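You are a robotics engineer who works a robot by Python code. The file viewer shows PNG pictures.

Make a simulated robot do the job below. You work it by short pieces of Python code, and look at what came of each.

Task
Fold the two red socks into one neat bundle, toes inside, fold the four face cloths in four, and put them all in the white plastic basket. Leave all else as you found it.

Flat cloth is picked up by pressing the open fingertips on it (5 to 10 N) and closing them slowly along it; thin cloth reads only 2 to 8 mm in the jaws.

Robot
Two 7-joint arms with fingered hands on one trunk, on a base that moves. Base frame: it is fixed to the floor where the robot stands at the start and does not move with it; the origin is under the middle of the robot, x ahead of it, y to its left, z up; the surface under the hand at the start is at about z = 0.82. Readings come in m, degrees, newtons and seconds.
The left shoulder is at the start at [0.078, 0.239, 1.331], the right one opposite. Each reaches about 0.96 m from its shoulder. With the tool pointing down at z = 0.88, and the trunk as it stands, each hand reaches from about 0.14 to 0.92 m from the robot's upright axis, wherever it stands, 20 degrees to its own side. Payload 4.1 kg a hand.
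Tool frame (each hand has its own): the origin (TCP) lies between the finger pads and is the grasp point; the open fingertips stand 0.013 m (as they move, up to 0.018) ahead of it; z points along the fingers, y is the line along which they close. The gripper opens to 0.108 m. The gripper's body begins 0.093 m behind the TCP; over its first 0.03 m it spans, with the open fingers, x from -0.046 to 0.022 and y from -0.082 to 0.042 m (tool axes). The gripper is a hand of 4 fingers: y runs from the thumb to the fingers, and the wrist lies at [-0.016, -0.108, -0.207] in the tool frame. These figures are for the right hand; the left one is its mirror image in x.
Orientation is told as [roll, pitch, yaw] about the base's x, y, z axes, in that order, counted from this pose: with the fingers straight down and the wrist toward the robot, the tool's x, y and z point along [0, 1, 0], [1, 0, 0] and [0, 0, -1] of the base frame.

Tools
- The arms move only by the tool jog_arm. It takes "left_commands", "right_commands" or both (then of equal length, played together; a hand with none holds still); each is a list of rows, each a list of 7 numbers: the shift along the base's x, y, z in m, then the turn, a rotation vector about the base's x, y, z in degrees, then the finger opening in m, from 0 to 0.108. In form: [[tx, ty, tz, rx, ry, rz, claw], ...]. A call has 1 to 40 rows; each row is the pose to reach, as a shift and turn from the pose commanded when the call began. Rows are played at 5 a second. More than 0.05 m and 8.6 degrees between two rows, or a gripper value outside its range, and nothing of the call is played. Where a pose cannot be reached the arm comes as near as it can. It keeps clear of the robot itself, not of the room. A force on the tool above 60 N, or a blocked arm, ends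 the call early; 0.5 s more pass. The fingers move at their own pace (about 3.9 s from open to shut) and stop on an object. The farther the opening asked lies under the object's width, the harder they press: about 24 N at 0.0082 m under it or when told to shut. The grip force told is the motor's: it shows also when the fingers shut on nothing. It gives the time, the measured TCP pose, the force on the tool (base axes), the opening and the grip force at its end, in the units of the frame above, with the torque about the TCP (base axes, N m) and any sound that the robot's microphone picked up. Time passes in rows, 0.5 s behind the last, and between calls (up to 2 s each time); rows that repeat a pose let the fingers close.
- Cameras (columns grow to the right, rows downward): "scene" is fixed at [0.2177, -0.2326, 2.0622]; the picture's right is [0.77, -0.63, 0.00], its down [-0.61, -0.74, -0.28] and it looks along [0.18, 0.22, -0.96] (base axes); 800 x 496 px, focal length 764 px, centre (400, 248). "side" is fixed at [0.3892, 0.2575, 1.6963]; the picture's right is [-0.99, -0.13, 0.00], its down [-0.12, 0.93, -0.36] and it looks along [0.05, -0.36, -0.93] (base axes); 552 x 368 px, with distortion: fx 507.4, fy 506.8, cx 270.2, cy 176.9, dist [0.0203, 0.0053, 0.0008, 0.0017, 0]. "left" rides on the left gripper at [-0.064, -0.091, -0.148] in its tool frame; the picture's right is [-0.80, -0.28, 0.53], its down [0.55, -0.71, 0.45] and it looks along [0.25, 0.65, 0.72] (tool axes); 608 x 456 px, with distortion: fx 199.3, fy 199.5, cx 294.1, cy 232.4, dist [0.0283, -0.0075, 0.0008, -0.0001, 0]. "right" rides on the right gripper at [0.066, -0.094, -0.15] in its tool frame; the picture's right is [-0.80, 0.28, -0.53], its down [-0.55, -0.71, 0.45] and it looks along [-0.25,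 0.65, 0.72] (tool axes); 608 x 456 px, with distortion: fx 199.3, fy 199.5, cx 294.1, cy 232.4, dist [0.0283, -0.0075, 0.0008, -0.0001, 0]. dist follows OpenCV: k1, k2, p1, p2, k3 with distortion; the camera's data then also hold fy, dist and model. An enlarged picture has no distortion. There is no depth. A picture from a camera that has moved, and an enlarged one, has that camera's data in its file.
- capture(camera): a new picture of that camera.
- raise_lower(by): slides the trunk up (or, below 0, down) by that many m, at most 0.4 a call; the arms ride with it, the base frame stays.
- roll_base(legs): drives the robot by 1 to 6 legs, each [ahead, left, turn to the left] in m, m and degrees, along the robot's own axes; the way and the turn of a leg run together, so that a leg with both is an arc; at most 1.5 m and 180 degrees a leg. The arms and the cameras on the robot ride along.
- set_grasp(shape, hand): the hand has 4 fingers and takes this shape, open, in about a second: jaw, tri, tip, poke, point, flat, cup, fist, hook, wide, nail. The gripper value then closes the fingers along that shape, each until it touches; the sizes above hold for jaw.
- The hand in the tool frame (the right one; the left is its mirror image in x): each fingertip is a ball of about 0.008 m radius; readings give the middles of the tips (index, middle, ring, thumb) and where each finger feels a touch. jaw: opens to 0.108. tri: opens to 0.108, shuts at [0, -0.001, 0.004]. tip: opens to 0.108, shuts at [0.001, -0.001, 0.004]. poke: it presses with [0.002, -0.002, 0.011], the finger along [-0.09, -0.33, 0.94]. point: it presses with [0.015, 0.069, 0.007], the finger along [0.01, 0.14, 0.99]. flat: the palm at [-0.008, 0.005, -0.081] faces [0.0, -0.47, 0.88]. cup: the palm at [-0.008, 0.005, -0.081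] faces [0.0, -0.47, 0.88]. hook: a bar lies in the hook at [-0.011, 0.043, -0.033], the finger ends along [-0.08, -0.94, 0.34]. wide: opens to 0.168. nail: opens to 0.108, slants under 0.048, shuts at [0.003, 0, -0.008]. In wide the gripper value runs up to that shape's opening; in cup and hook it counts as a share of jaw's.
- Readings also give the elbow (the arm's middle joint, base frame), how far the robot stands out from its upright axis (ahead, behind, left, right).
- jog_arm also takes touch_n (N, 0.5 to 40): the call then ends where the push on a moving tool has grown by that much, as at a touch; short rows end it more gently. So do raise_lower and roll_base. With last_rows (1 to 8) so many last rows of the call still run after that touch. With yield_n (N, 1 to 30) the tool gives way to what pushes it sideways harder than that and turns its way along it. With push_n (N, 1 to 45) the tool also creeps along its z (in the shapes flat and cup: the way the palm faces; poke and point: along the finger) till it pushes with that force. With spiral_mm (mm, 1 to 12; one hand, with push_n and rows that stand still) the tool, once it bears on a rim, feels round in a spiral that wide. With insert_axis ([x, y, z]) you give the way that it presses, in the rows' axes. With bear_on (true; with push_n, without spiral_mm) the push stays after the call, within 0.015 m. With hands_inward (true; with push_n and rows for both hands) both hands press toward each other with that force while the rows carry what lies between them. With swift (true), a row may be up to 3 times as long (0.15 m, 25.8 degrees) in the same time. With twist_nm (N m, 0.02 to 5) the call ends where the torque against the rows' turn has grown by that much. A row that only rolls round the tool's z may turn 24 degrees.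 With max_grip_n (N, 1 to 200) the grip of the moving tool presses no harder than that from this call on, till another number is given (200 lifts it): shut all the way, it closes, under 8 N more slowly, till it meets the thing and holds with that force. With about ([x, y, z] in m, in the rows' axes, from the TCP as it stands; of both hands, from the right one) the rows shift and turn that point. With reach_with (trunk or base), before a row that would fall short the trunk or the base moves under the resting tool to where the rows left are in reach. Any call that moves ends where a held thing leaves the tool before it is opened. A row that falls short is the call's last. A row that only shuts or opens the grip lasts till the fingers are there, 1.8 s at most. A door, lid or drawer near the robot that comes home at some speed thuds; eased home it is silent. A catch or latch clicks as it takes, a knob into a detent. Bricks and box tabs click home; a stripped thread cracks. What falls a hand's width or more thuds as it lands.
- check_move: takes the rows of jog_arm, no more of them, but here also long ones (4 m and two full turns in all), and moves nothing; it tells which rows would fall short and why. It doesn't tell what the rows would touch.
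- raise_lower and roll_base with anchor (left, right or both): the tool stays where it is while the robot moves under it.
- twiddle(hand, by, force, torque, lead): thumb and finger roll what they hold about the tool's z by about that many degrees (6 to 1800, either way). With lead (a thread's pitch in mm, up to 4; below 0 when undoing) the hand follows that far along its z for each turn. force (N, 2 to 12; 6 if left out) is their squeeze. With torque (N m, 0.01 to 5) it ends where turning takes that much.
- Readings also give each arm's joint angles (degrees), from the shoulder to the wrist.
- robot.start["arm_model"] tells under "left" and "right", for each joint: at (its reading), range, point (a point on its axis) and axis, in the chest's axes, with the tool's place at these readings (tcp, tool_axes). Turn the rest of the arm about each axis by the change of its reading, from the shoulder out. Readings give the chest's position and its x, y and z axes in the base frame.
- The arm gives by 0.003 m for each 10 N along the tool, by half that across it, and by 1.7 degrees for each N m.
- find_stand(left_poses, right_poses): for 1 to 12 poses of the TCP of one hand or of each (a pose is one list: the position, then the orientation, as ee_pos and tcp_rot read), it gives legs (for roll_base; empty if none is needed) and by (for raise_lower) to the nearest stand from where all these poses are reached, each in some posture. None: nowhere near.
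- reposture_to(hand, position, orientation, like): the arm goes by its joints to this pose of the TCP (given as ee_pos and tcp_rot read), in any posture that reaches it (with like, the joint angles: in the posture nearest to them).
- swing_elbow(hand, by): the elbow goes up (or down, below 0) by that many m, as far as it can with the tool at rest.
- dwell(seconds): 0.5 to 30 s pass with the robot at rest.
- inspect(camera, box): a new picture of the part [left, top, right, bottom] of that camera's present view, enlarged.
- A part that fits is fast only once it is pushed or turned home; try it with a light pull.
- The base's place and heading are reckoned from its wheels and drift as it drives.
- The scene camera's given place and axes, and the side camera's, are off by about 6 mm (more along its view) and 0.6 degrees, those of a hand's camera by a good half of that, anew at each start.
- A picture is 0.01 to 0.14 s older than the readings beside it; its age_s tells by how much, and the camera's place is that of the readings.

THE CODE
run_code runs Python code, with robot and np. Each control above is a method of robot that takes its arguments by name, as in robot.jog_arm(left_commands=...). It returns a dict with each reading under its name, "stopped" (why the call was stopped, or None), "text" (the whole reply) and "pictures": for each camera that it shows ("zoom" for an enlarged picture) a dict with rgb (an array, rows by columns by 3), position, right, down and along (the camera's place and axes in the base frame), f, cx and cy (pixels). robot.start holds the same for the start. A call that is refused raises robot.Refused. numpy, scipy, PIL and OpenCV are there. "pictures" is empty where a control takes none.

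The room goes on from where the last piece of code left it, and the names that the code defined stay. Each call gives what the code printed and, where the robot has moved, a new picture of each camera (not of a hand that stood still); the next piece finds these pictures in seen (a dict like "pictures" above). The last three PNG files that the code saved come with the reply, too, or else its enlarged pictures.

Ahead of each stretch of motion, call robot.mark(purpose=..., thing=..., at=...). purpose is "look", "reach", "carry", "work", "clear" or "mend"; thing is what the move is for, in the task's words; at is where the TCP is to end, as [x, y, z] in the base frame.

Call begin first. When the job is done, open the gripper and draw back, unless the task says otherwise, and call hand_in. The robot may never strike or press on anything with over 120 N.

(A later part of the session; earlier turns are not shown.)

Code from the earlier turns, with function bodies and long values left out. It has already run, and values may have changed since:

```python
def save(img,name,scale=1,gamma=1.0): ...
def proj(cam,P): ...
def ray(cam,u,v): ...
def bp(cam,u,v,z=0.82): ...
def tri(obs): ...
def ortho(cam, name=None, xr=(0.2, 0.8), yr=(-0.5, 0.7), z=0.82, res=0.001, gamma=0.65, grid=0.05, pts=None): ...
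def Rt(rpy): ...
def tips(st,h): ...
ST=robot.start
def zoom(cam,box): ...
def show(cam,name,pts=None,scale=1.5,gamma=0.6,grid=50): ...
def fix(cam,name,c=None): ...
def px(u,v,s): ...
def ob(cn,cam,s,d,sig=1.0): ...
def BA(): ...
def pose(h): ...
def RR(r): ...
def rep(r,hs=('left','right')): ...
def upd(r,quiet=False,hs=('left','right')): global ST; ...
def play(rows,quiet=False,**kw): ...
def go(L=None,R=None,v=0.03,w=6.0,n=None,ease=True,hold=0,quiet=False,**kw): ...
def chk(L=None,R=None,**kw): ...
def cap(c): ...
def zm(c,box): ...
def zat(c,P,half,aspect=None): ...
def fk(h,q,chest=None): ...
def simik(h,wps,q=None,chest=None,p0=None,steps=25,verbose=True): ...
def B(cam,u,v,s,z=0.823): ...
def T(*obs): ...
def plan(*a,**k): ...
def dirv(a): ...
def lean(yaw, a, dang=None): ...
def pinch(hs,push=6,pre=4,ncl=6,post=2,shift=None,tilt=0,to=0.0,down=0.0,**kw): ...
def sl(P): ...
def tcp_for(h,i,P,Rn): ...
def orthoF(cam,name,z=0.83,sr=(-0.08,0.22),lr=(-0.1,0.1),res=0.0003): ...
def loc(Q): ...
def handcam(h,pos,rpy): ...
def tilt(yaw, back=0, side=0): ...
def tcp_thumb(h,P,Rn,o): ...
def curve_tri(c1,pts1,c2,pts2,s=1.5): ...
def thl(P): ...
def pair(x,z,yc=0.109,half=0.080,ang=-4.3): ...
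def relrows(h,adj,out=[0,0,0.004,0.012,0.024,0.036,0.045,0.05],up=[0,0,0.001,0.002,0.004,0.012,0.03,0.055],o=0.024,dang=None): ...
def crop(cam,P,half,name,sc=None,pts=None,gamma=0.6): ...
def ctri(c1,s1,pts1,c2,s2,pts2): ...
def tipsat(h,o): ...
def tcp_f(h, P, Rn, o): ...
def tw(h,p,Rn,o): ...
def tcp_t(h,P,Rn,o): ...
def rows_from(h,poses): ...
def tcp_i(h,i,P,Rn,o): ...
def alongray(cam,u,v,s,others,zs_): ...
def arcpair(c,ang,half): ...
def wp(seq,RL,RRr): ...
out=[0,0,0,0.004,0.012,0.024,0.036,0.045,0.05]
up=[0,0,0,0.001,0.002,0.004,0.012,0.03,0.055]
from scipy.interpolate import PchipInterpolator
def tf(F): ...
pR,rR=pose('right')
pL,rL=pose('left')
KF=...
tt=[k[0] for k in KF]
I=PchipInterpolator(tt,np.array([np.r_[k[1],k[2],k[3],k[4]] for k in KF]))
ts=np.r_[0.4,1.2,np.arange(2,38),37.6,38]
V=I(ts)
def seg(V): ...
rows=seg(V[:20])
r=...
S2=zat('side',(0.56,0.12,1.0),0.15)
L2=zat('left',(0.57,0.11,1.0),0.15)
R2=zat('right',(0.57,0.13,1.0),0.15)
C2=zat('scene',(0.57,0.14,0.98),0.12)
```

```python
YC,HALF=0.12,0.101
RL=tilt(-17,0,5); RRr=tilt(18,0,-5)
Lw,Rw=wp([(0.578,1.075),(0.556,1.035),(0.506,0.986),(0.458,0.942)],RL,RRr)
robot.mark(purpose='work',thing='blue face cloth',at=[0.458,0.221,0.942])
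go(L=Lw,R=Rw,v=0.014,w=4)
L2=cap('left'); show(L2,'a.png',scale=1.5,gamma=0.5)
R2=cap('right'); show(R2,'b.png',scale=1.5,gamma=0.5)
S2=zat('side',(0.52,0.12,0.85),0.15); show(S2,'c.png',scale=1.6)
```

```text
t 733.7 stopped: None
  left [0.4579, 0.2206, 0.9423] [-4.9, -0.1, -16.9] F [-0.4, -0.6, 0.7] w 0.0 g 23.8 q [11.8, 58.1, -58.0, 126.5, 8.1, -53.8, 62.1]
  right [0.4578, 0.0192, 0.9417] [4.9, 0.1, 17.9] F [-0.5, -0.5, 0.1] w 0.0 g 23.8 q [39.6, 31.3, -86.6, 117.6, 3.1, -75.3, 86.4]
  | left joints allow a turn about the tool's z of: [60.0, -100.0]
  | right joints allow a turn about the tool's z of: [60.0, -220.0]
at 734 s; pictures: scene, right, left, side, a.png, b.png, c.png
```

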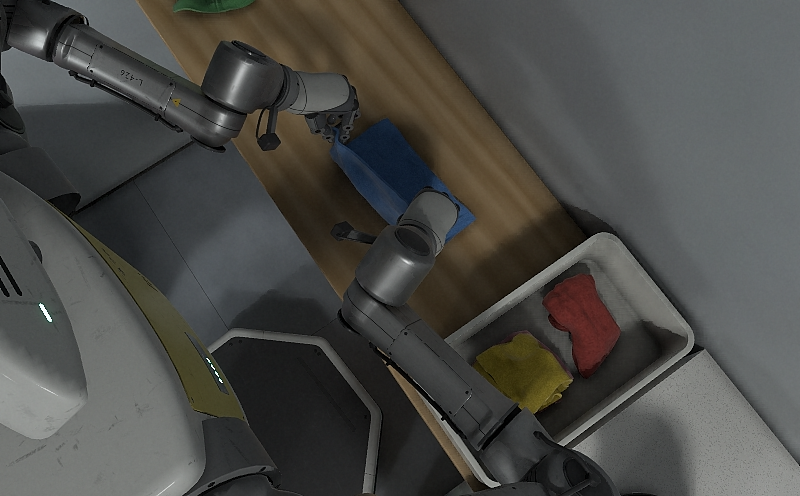

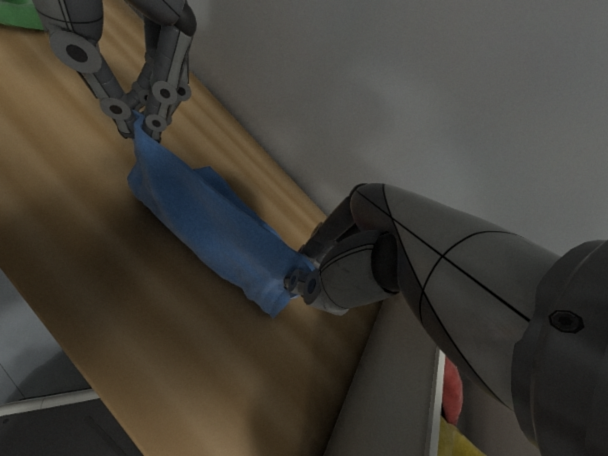

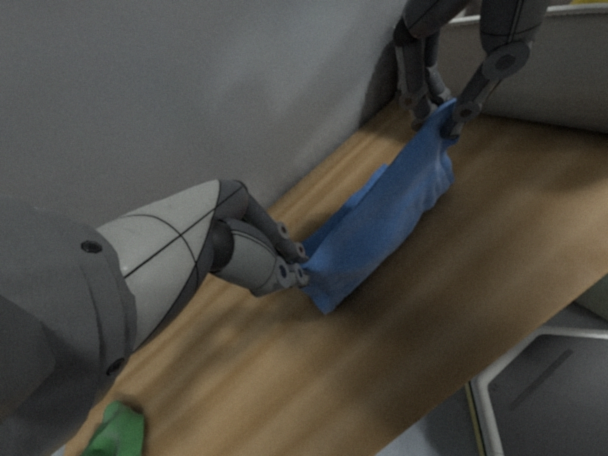

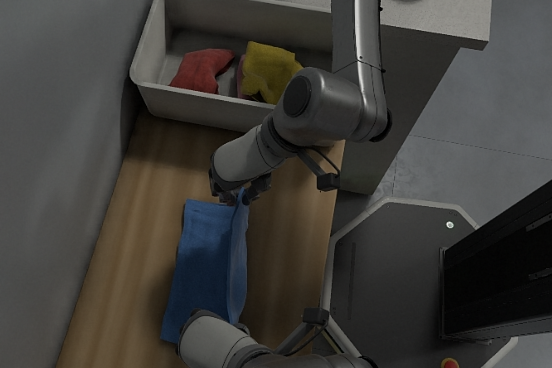

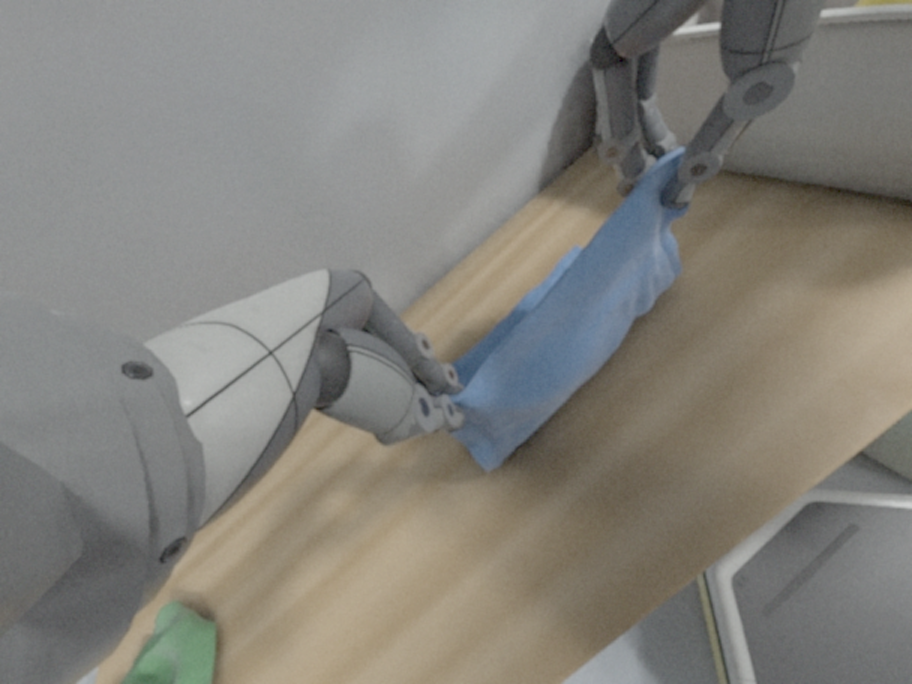

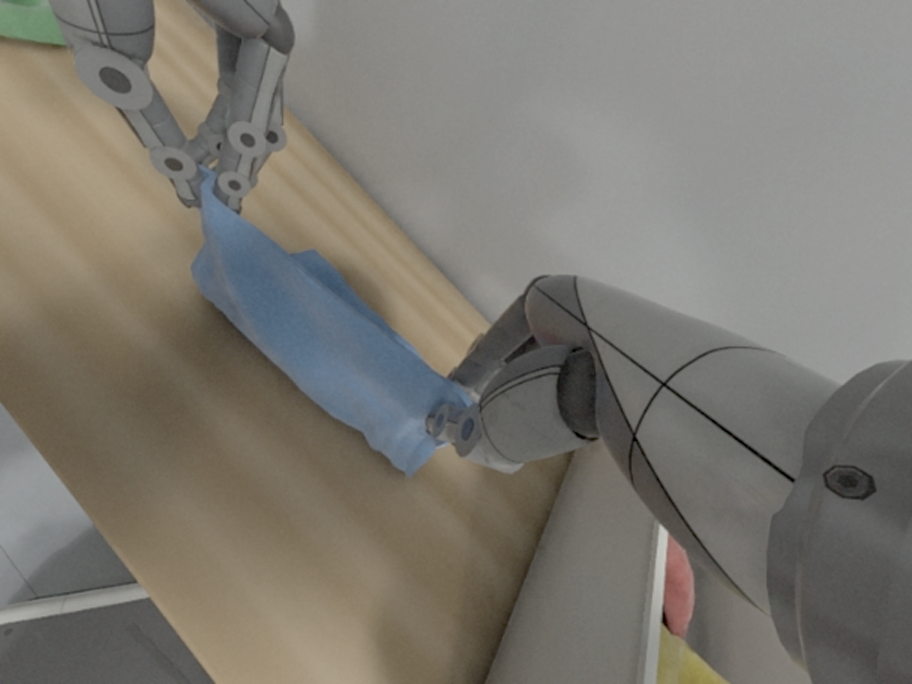

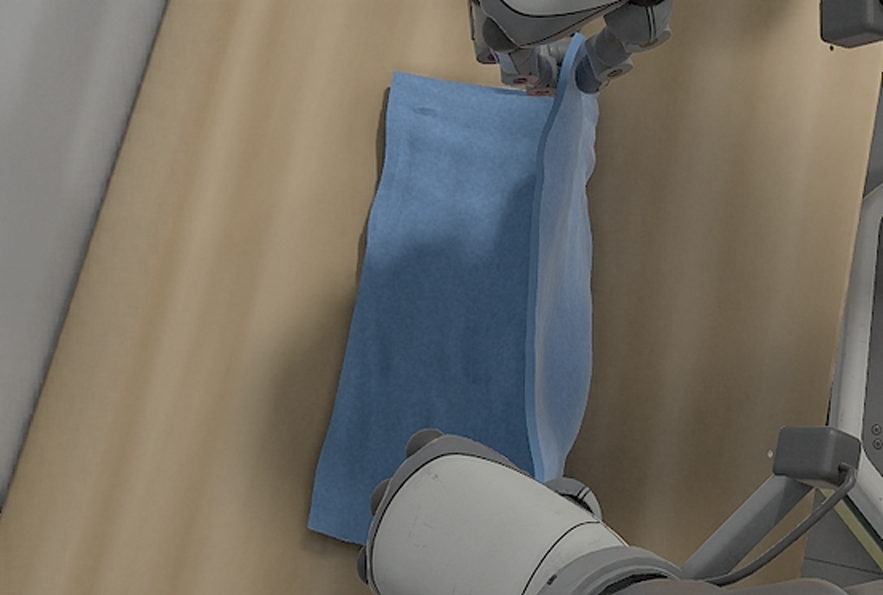

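```python
C2=zat('scene',(0.54,0.12,0.85),0.13); show(C2,'a.png',scale=1.3)
print('R corner side',B(S2,394,72,1.6,0.825).round(4),' L corner side',B(S2,308,527,1.6,0.826).round(4))
print('scene',B(seen['scene'],475,217,1,0.825).round(4),B(seen['scene'],387,119,1,0.826).round(4))
print('right cam L corner',B(R2,315,250,1.5,0.826).round(4),' left cam R corner',B(L2,578,246,1.5,0.825).round(4))
pr=pose('right')[0]; pl=pose('left')[0]
print('R tip',T((S2,581,35,1.6),(L2,683,149,1.5)), pr)
L3=zat('left',pr,0.04); show(L3,'b.png',scale=1.3,gamma=0.5,pts=[pr])
R3=zat('right',pl,0.04); show(R3,'c.png',scale=1.3,gamma=0.5,pts=[pl])
```

```text
R corner side [ 0.5718 -0.004   0.825 ]  L corner side [0.5701 0.2367 0.826 ]
scene [0.5845 0.0121 0.825 ] [0.584  0.2498 0.826 ]
right cam L corner [0.5731 0.2379 0.826 ]  left cam R corner [ 0.5724 -0.0061  0.825 ]
R tip (array([0.4612, 0.0084, 0.9597]), np.float64(2.6)) [0.4578 0.0192 0.9417]
at 734 s; pictures: a.png, b.png, c.png
```

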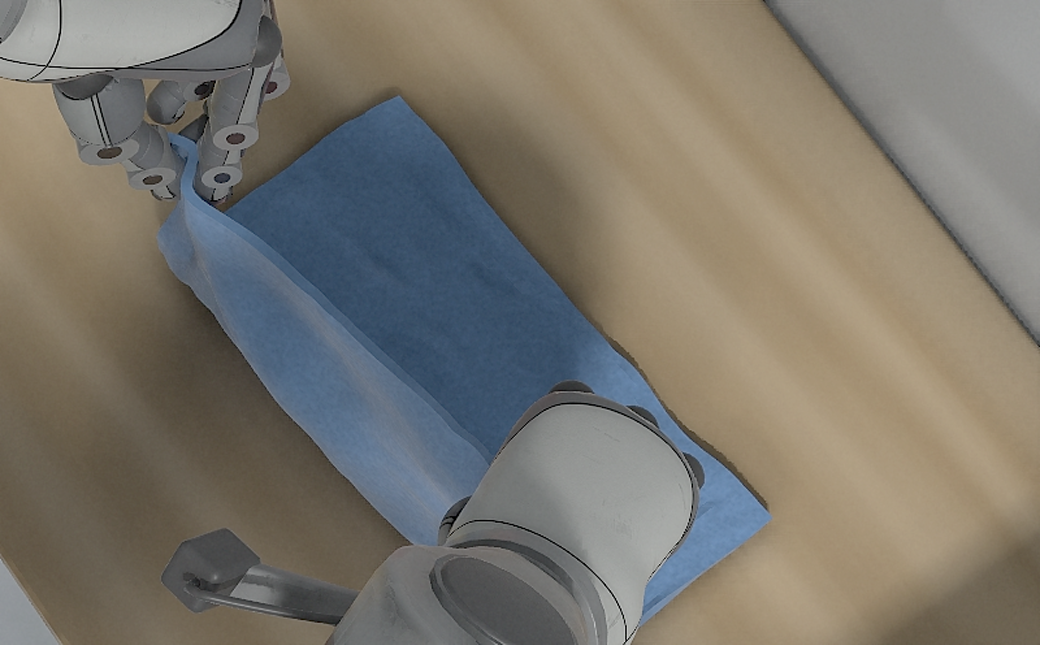

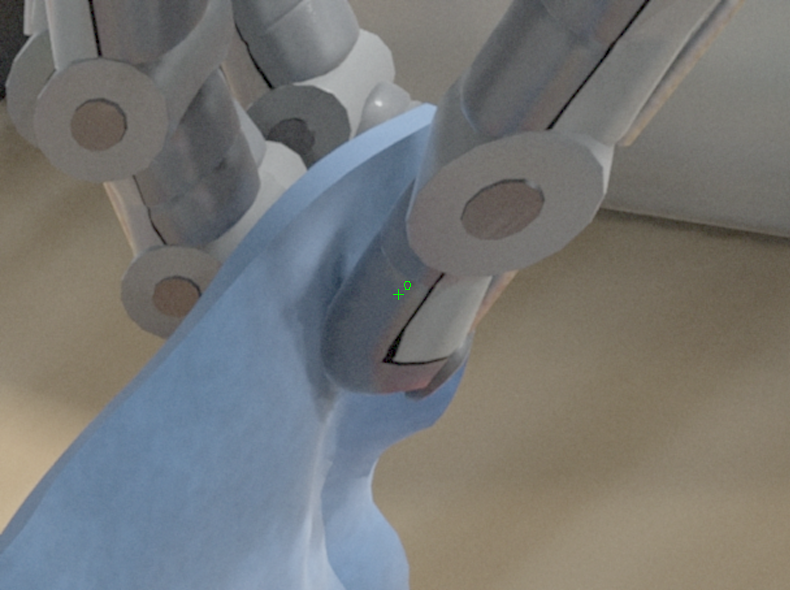

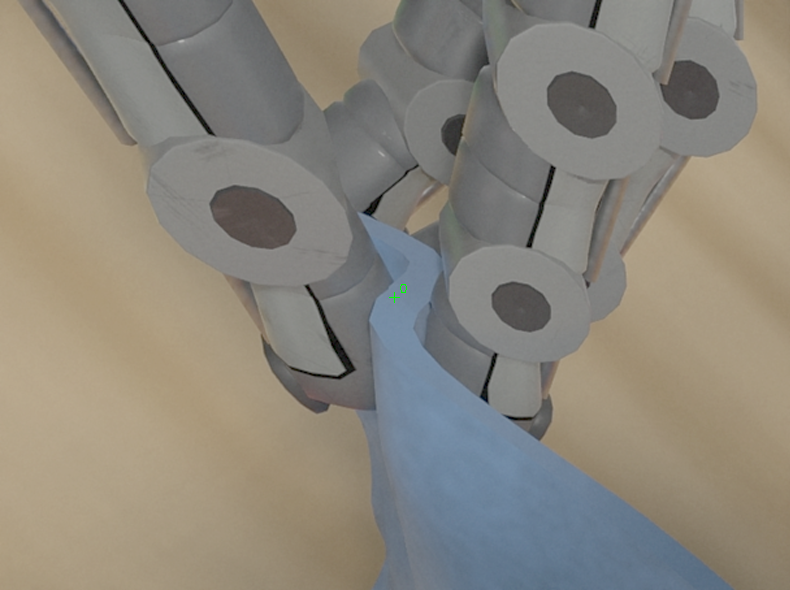

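```python
print(out,up)
Lw=[((0.49,0.2185,0.909),RL,0),((0.528,0.2165,0.879),RL,0),((0.550,0.2155,0.847),RL,0)]
Rw=[((0.489,0.015,0.906),RRr,0),((0.523,0.0115,0.876),RRr,0),((0.543,0.0095,0.847),RRr,0)]
go(L=Lw,R=Rw,v=0.012,w=4)
S2=zat('side',(0.52,0.12,0.85),0.15); show(S2,'a.png',scale=1.6)
L2=zat('left',(0.53,0.19,0.83),0.09); show(L2,'b.png',scale=1.5,gamma=0.5)
R2=zat('right',(0.53,0.04,0.83),0.09); show(R2,'c.png',scale=1.5,gamma=0.5)
```

```text
[0, 0, 0, 0.004, 0.012, 0.024, 0.036, 0.045, 0.05] [0, 0, 0, 0.001, 0.002, 0.004, 0.012, 0.03, 0.055]
t 737.7 stopped: None
  left [0.5503, 0.2159, 0.8466] [-5.0, -0.1, -16.9] F [-1.4, -1.1, 1.5] w 0.0 g 23.9 q [19.0, 46.0, -59.7, 99.9, 12.5, -41.1, 55.4]
  right [0.5424, 0.0093, 0.8468] [5.1, 0.0, 18.0] F [-1.4, -0.8, 1.2] w 0.0 g 24.5 q [39.1, 27.3, -85.4, 92.7, 3.7, -54.3, 83.7]
  | left joints allow a turn about the tool's z of: [330.0, -190.0]
  | right joints allow a turn about the tool's z of: [110.0, -150.0]
at 738 s; pictures: scene, right, left, side, a.png, b.png, c.png
```

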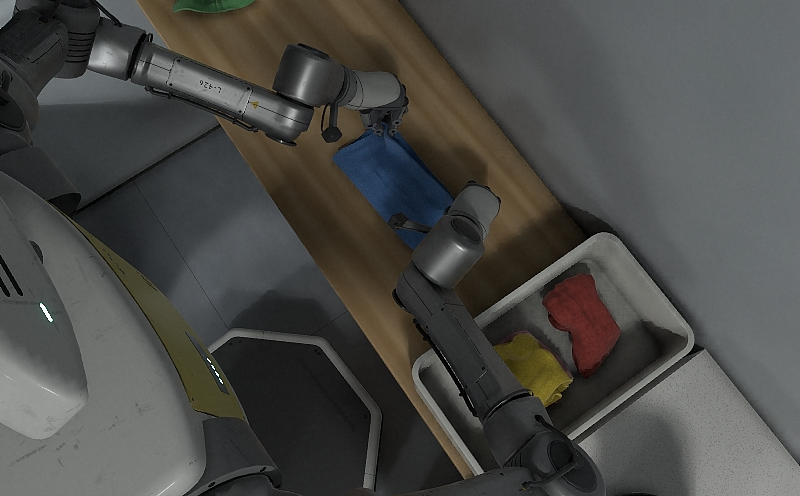

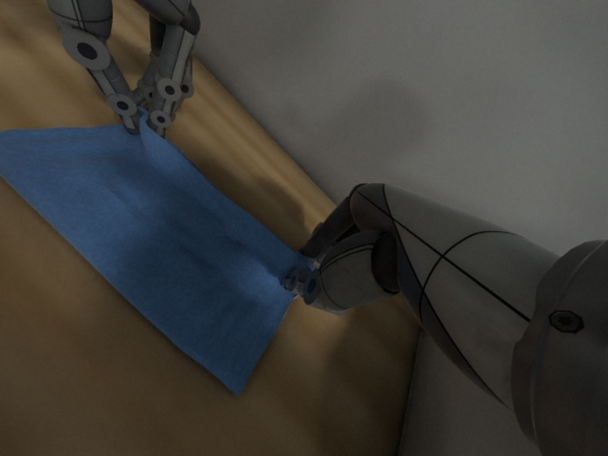

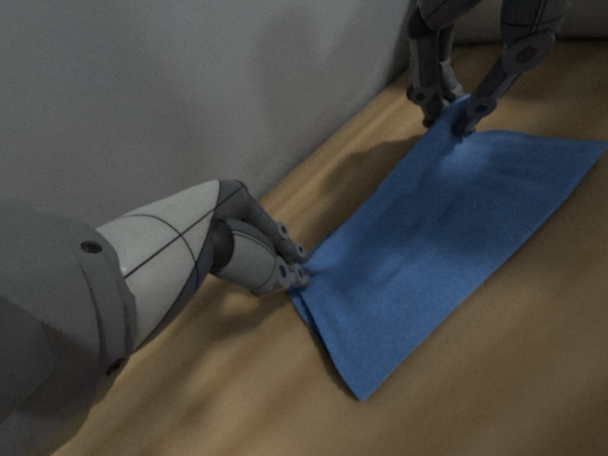

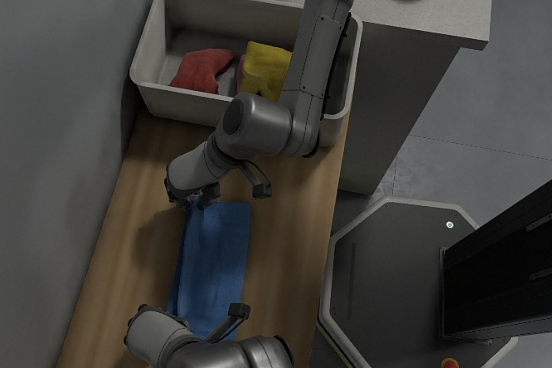

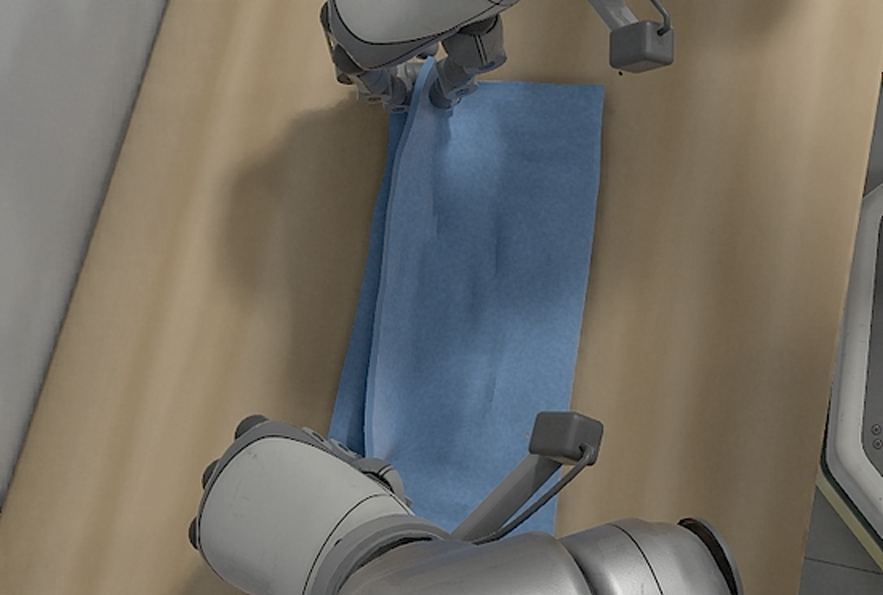

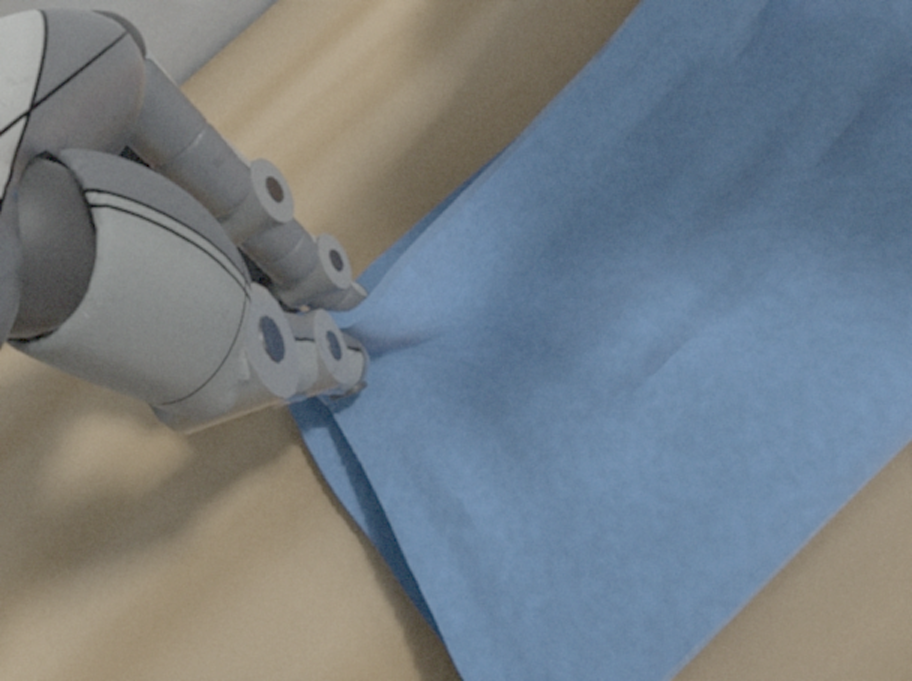

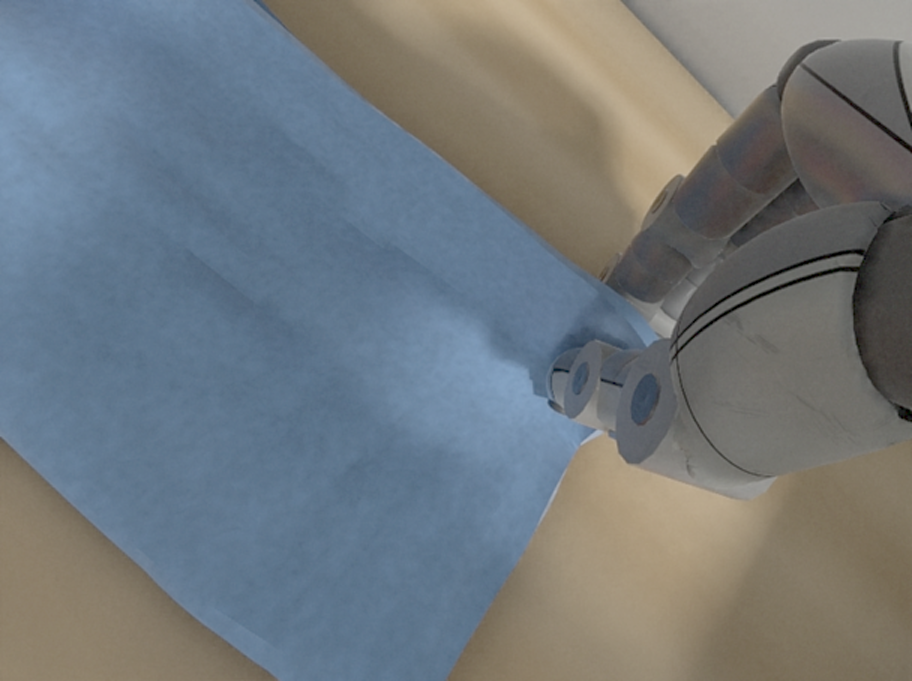

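```python
robot.mark(purpose='clear',thing='blue face cloth',at=[0.59,0.01,0.90])
rows={h:relrows(h,[0,0,0],out,up,0.024,dang=0)[2:] for h in ('left','right')}
rows['left'][:,0]+=np.linspace(0,1,9).clip(0,0.4)*0.0
print(rows['left'].round(3))
play(rows)
S2=zat('side',(0.52,0.12,0.85),0.15); show(S2,'a.png',scale=1.6)
ortho(S2,'b.png',xr=(0.40,0.66),yr=(-0.06,0.30),z=0.827,res=0.0004,grid=0.02)
L2=cap('left'); ortho(L2,'c.png',xr=(0.40,0.66),yr=(-0.06,0.30),z=0.827,res=0.0004,grid=0.02)
```

```text
[[ 0.     0.     0.     0.     0.     0.     0.024]
 [ 0.     0.     0.     0.     0.     0.     0.024]
 [ 0.     0.     0.     0.     0.     0.     0.024]
 [ 0.004 -0.     0.001  0.     0.     0.     0.024]
 [ 0.012 -0.     0.002  0.     0.     0.     0.024]
 [ 0.024 -0.     0.004  0.     0.     0.     0.024]
 [ 0.036 -0.     0.012  0.     0.     0.     0.024]
 [ 0.045 -0.     0.03   0.     0.     0.     0.024]
 [ 0.05  -0.     0.055  0.     0.     0.     0.024]]
t 740.6 stopped: None
  left [0.5997, 0.216, 0.9022] [-4.9, -0.2, -16.9] F [-0.4, 0.8, 1.0] w 0.0252 g 0.1 q [27.5, 48.9, -60.8, 101.7, 21.5, -44.5, 54.3]
  right [0.5921, 0.0093, 0.9022] [5.1, 0.1, 18.4] F [-0.7, -0.6, -0.2] w 0.0259 g 0.2 q [46.4, 29.2, -83.4, 94.6, 13.2, -55.2, 80.0]
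  | left joints allow a turn about the tool's z of: [30.0, -190.0]
  | right joints allow a turn about the tool's z of: [140.0, -130.0]
at 741 s; pictures: scene, right, left, side, a.png, b.png, c.png
```

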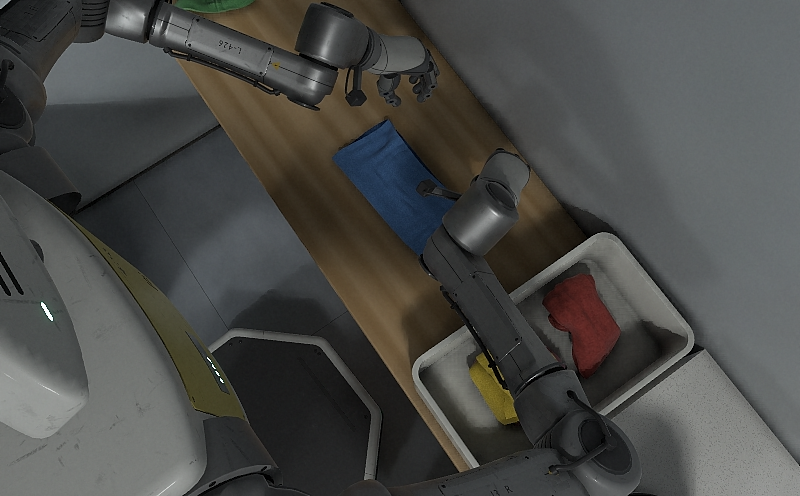

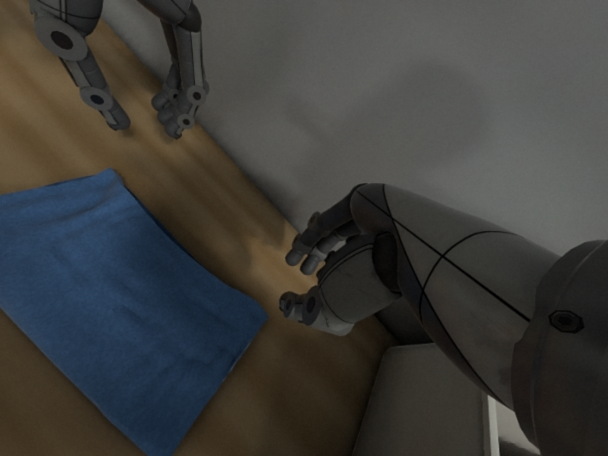

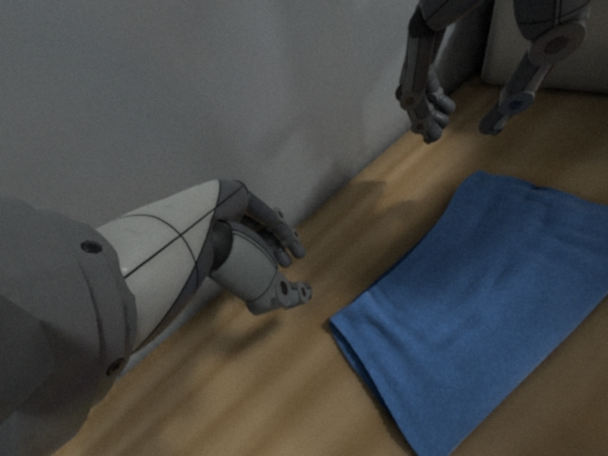

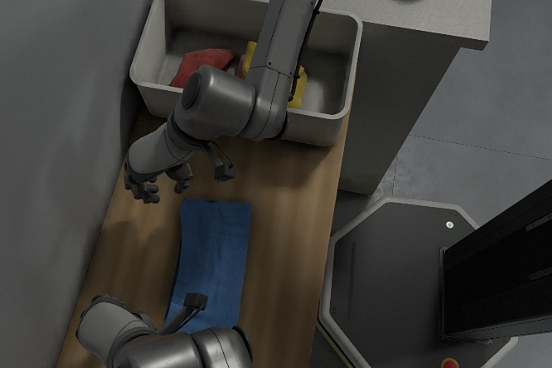

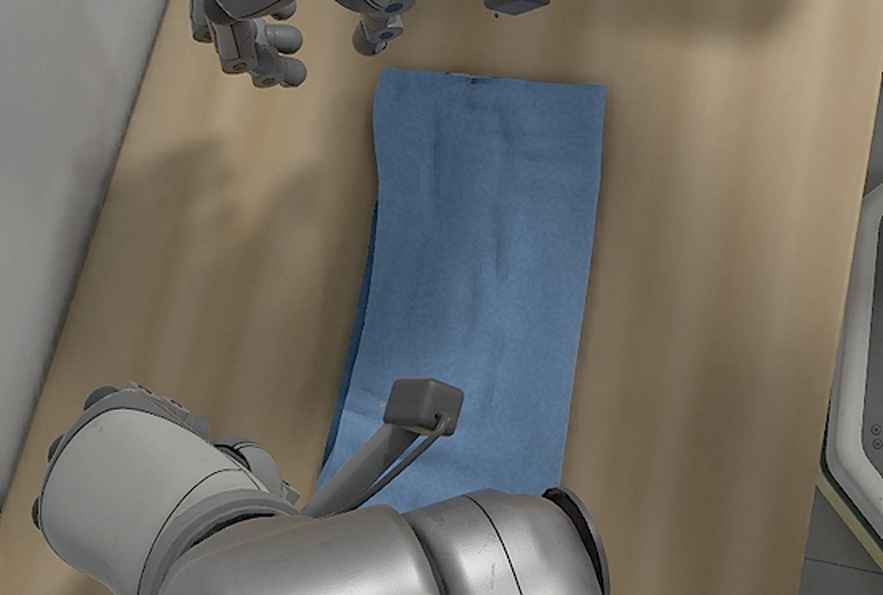

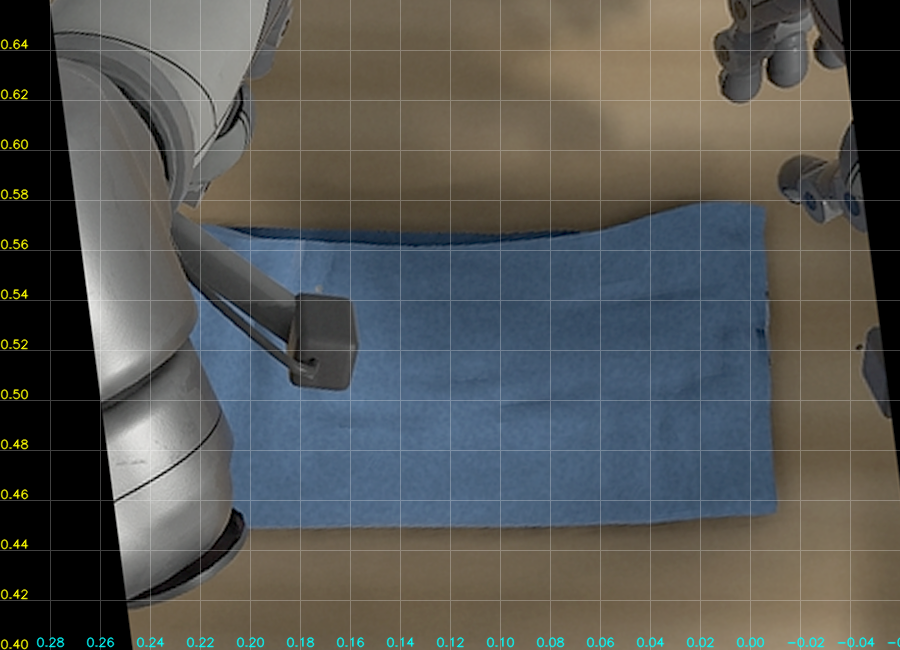

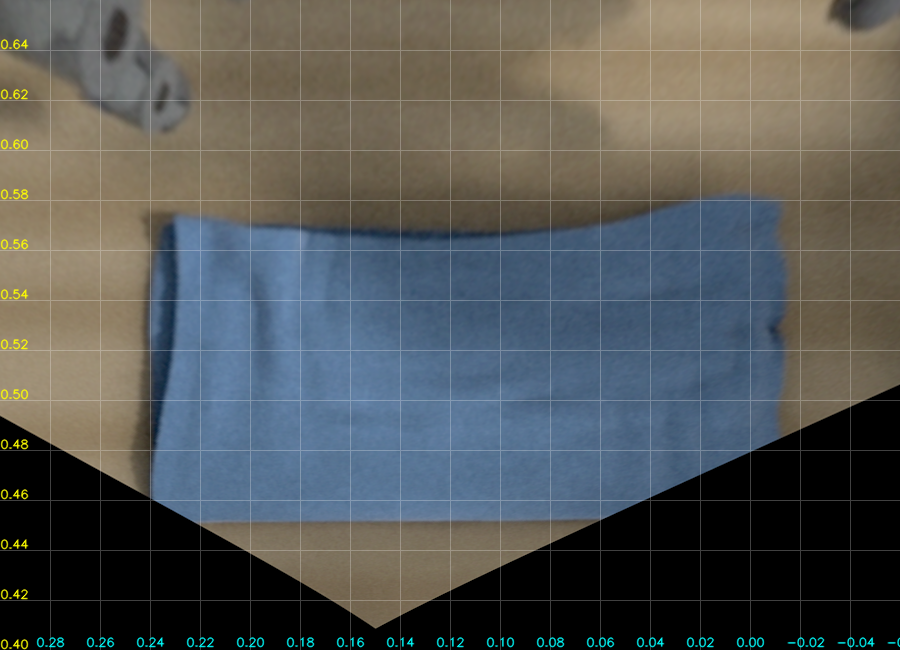

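```python
o=0.086
PT=np.array([0.508,0.112,0.8365])
robot.mark(purpose='reach',thing='blue face cloth',at=PT.tolist())
Lw=[((0.56,0.36,0.97),tilt(-10,0,3),0.025),((0.48,0.48,1.0),tilt(-3,0,0),0.025),((0.47,0.50,1.0),tilt(0,0,0),0.025)]
Rw=[((0.555,0.04,0.915),tilt(52,0,-2),0.06),((0.512,0.105,0.875),lean(89,-1),o),(PT,lean(90,-1),o)]
go(L=Lw,R=Rw,v=0.028,w=5.5)
print(tips(ST,'right').round(4))
R2=cap('right'); show(R2,'a.png',scale=1.5,gamma=0.5)
L2=cap('left'); show(L2,'b.png',scale=1.5,gamma=0.5)
```

```text
t 744.4 stopped: None
  left [0.4705, 0.5011, 0.9994] [-0.1, 0.3, -0.1] F [-0.2, -0.8, 1.4] w 0.0259 g 0.1 q [-2.4, 88.1, -41.4, 117.3, 19.3, -29.8, 71.1]
  right [0.5088, 0.1122, 0.838] [0.0, -0.7, 89.8] F [-2.0, 0.7, 5.3] w 0.0854 g 3.3 q [70.4, 15.0, -121.0, 79.5, 43.7, -3.7, 30.8]
  | left joints allow a turn about the tool's z of: [20.0, -120.0]
  | right joints allow a turn about the tool's z of: [110.0, -60.0]
[[0.5018 0.1601 0.8336]
 [0.5181 0.1611 0.8347]
 [0.5361 0.1584 0.8383]
 [0.5137 0.0646 0.8338]]
at 745 s; pictures: scene, right, left, side, a.png, b.png
```

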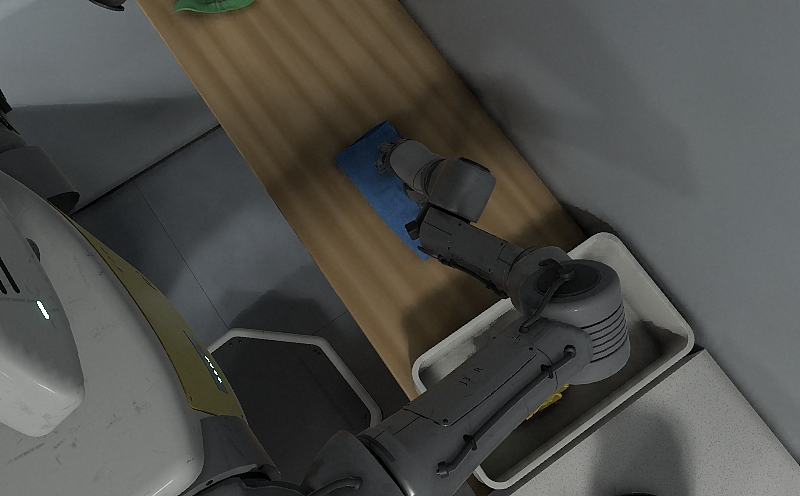

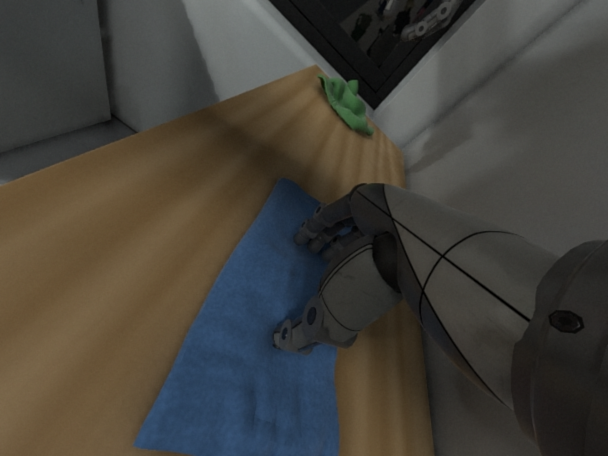

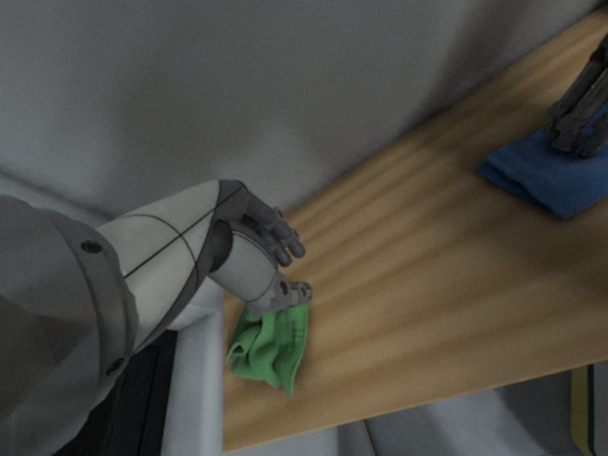

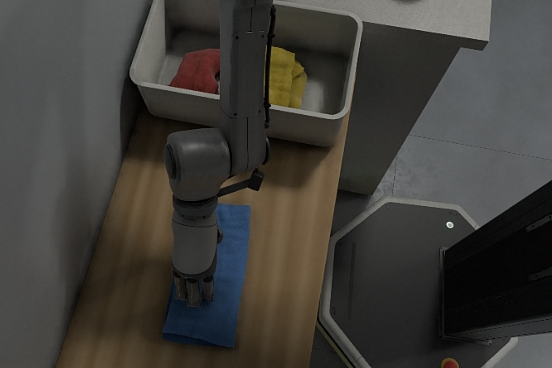

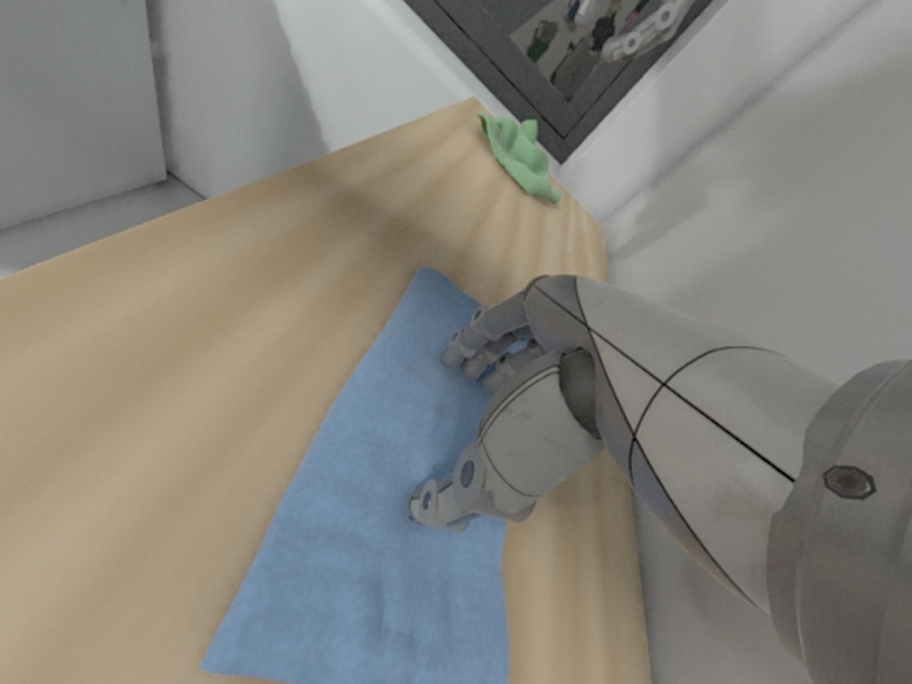

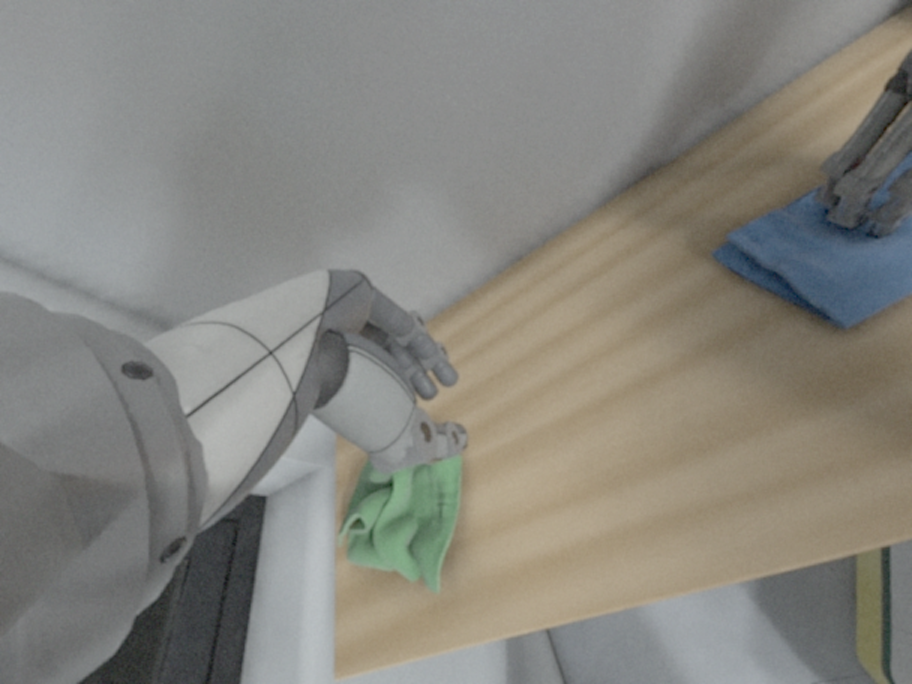

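```python
S2=zat('side',(0.52,0.12,0.85),0.15)
ortho(S2,'a.png',xr=(0.40,0.66),yr=(-0.06,0.30),z=0.827,res=0.0004,grid=0.02,pts=tips(ST,'right'))
```

```text
at 745 s; pictures: a.png
```

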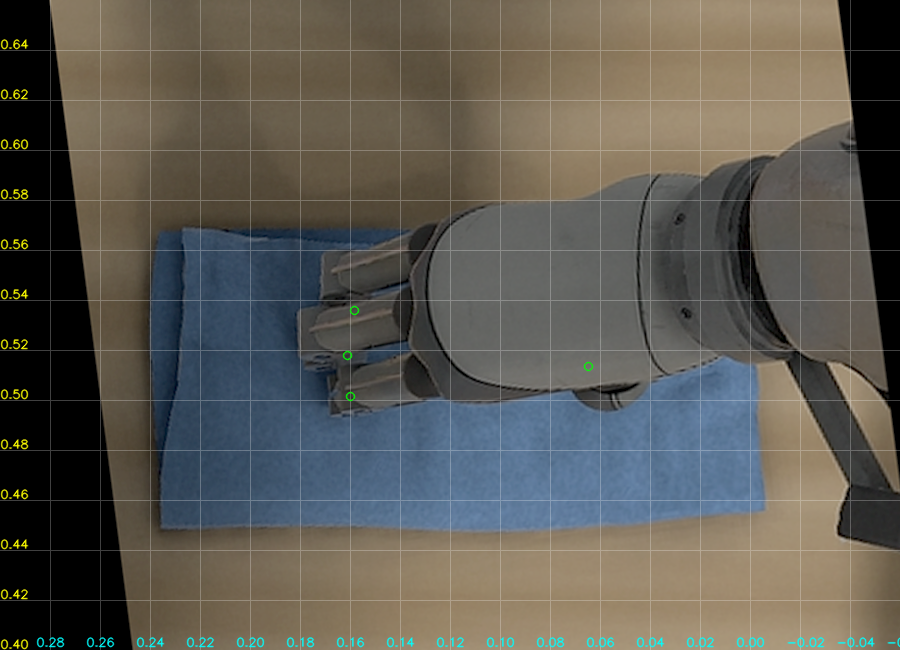

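```python
robot.mark(purpose='work',thing='blue face cloth',at=[0.508,0.112,0.837])
pinch(['right'],push=8,pre=2,ncl=17,post=2,tilt=-2)
print(tips(ST,'right').round(4))
R2=cap('right'); show(R2,'a.png',scale=1.5,gamma=0.5)
S2=zat('side',(0.52,0.12,0.85),0.15)
ortho(S2,'b.png',xr=(0.40,0.66),yr=(-0.06,0.30),z=0.827,res=0.0004,grid=0.02,pts=tips(ST,'right'))
C2=zat('scene',(0.51,0.12,0.85),0.1); show(C2,'c.png',scale=1.2)
```

```text
t 749.3 stopped: None
  right [0.5085, 0.1136, 0.8366] [-0.1, -3.1, 89.9] F [-2.0, 1.8, 9.0] w 0.0168 g 23.8 q [68.4, 16.0, -119.3, 78.9, 42.4, -2.2, 29.4]
  | left_mean force: [-0.1, -0.73, 1.01]
  | right_mean force: [-1.84, 1.29, 8.84]
  | right joints allow a turn about the tool's z of: [110.0, -60.0]
[[0.501  0.1303 0.8342]
 [0.5183 0.1311 0.8335]
 [0.5359 0.1264 0.8364]
 [0.5078 0.1043 0.8352]]
at 749 s; pictures: scene, right, side, a.png, b.png, c.png
```

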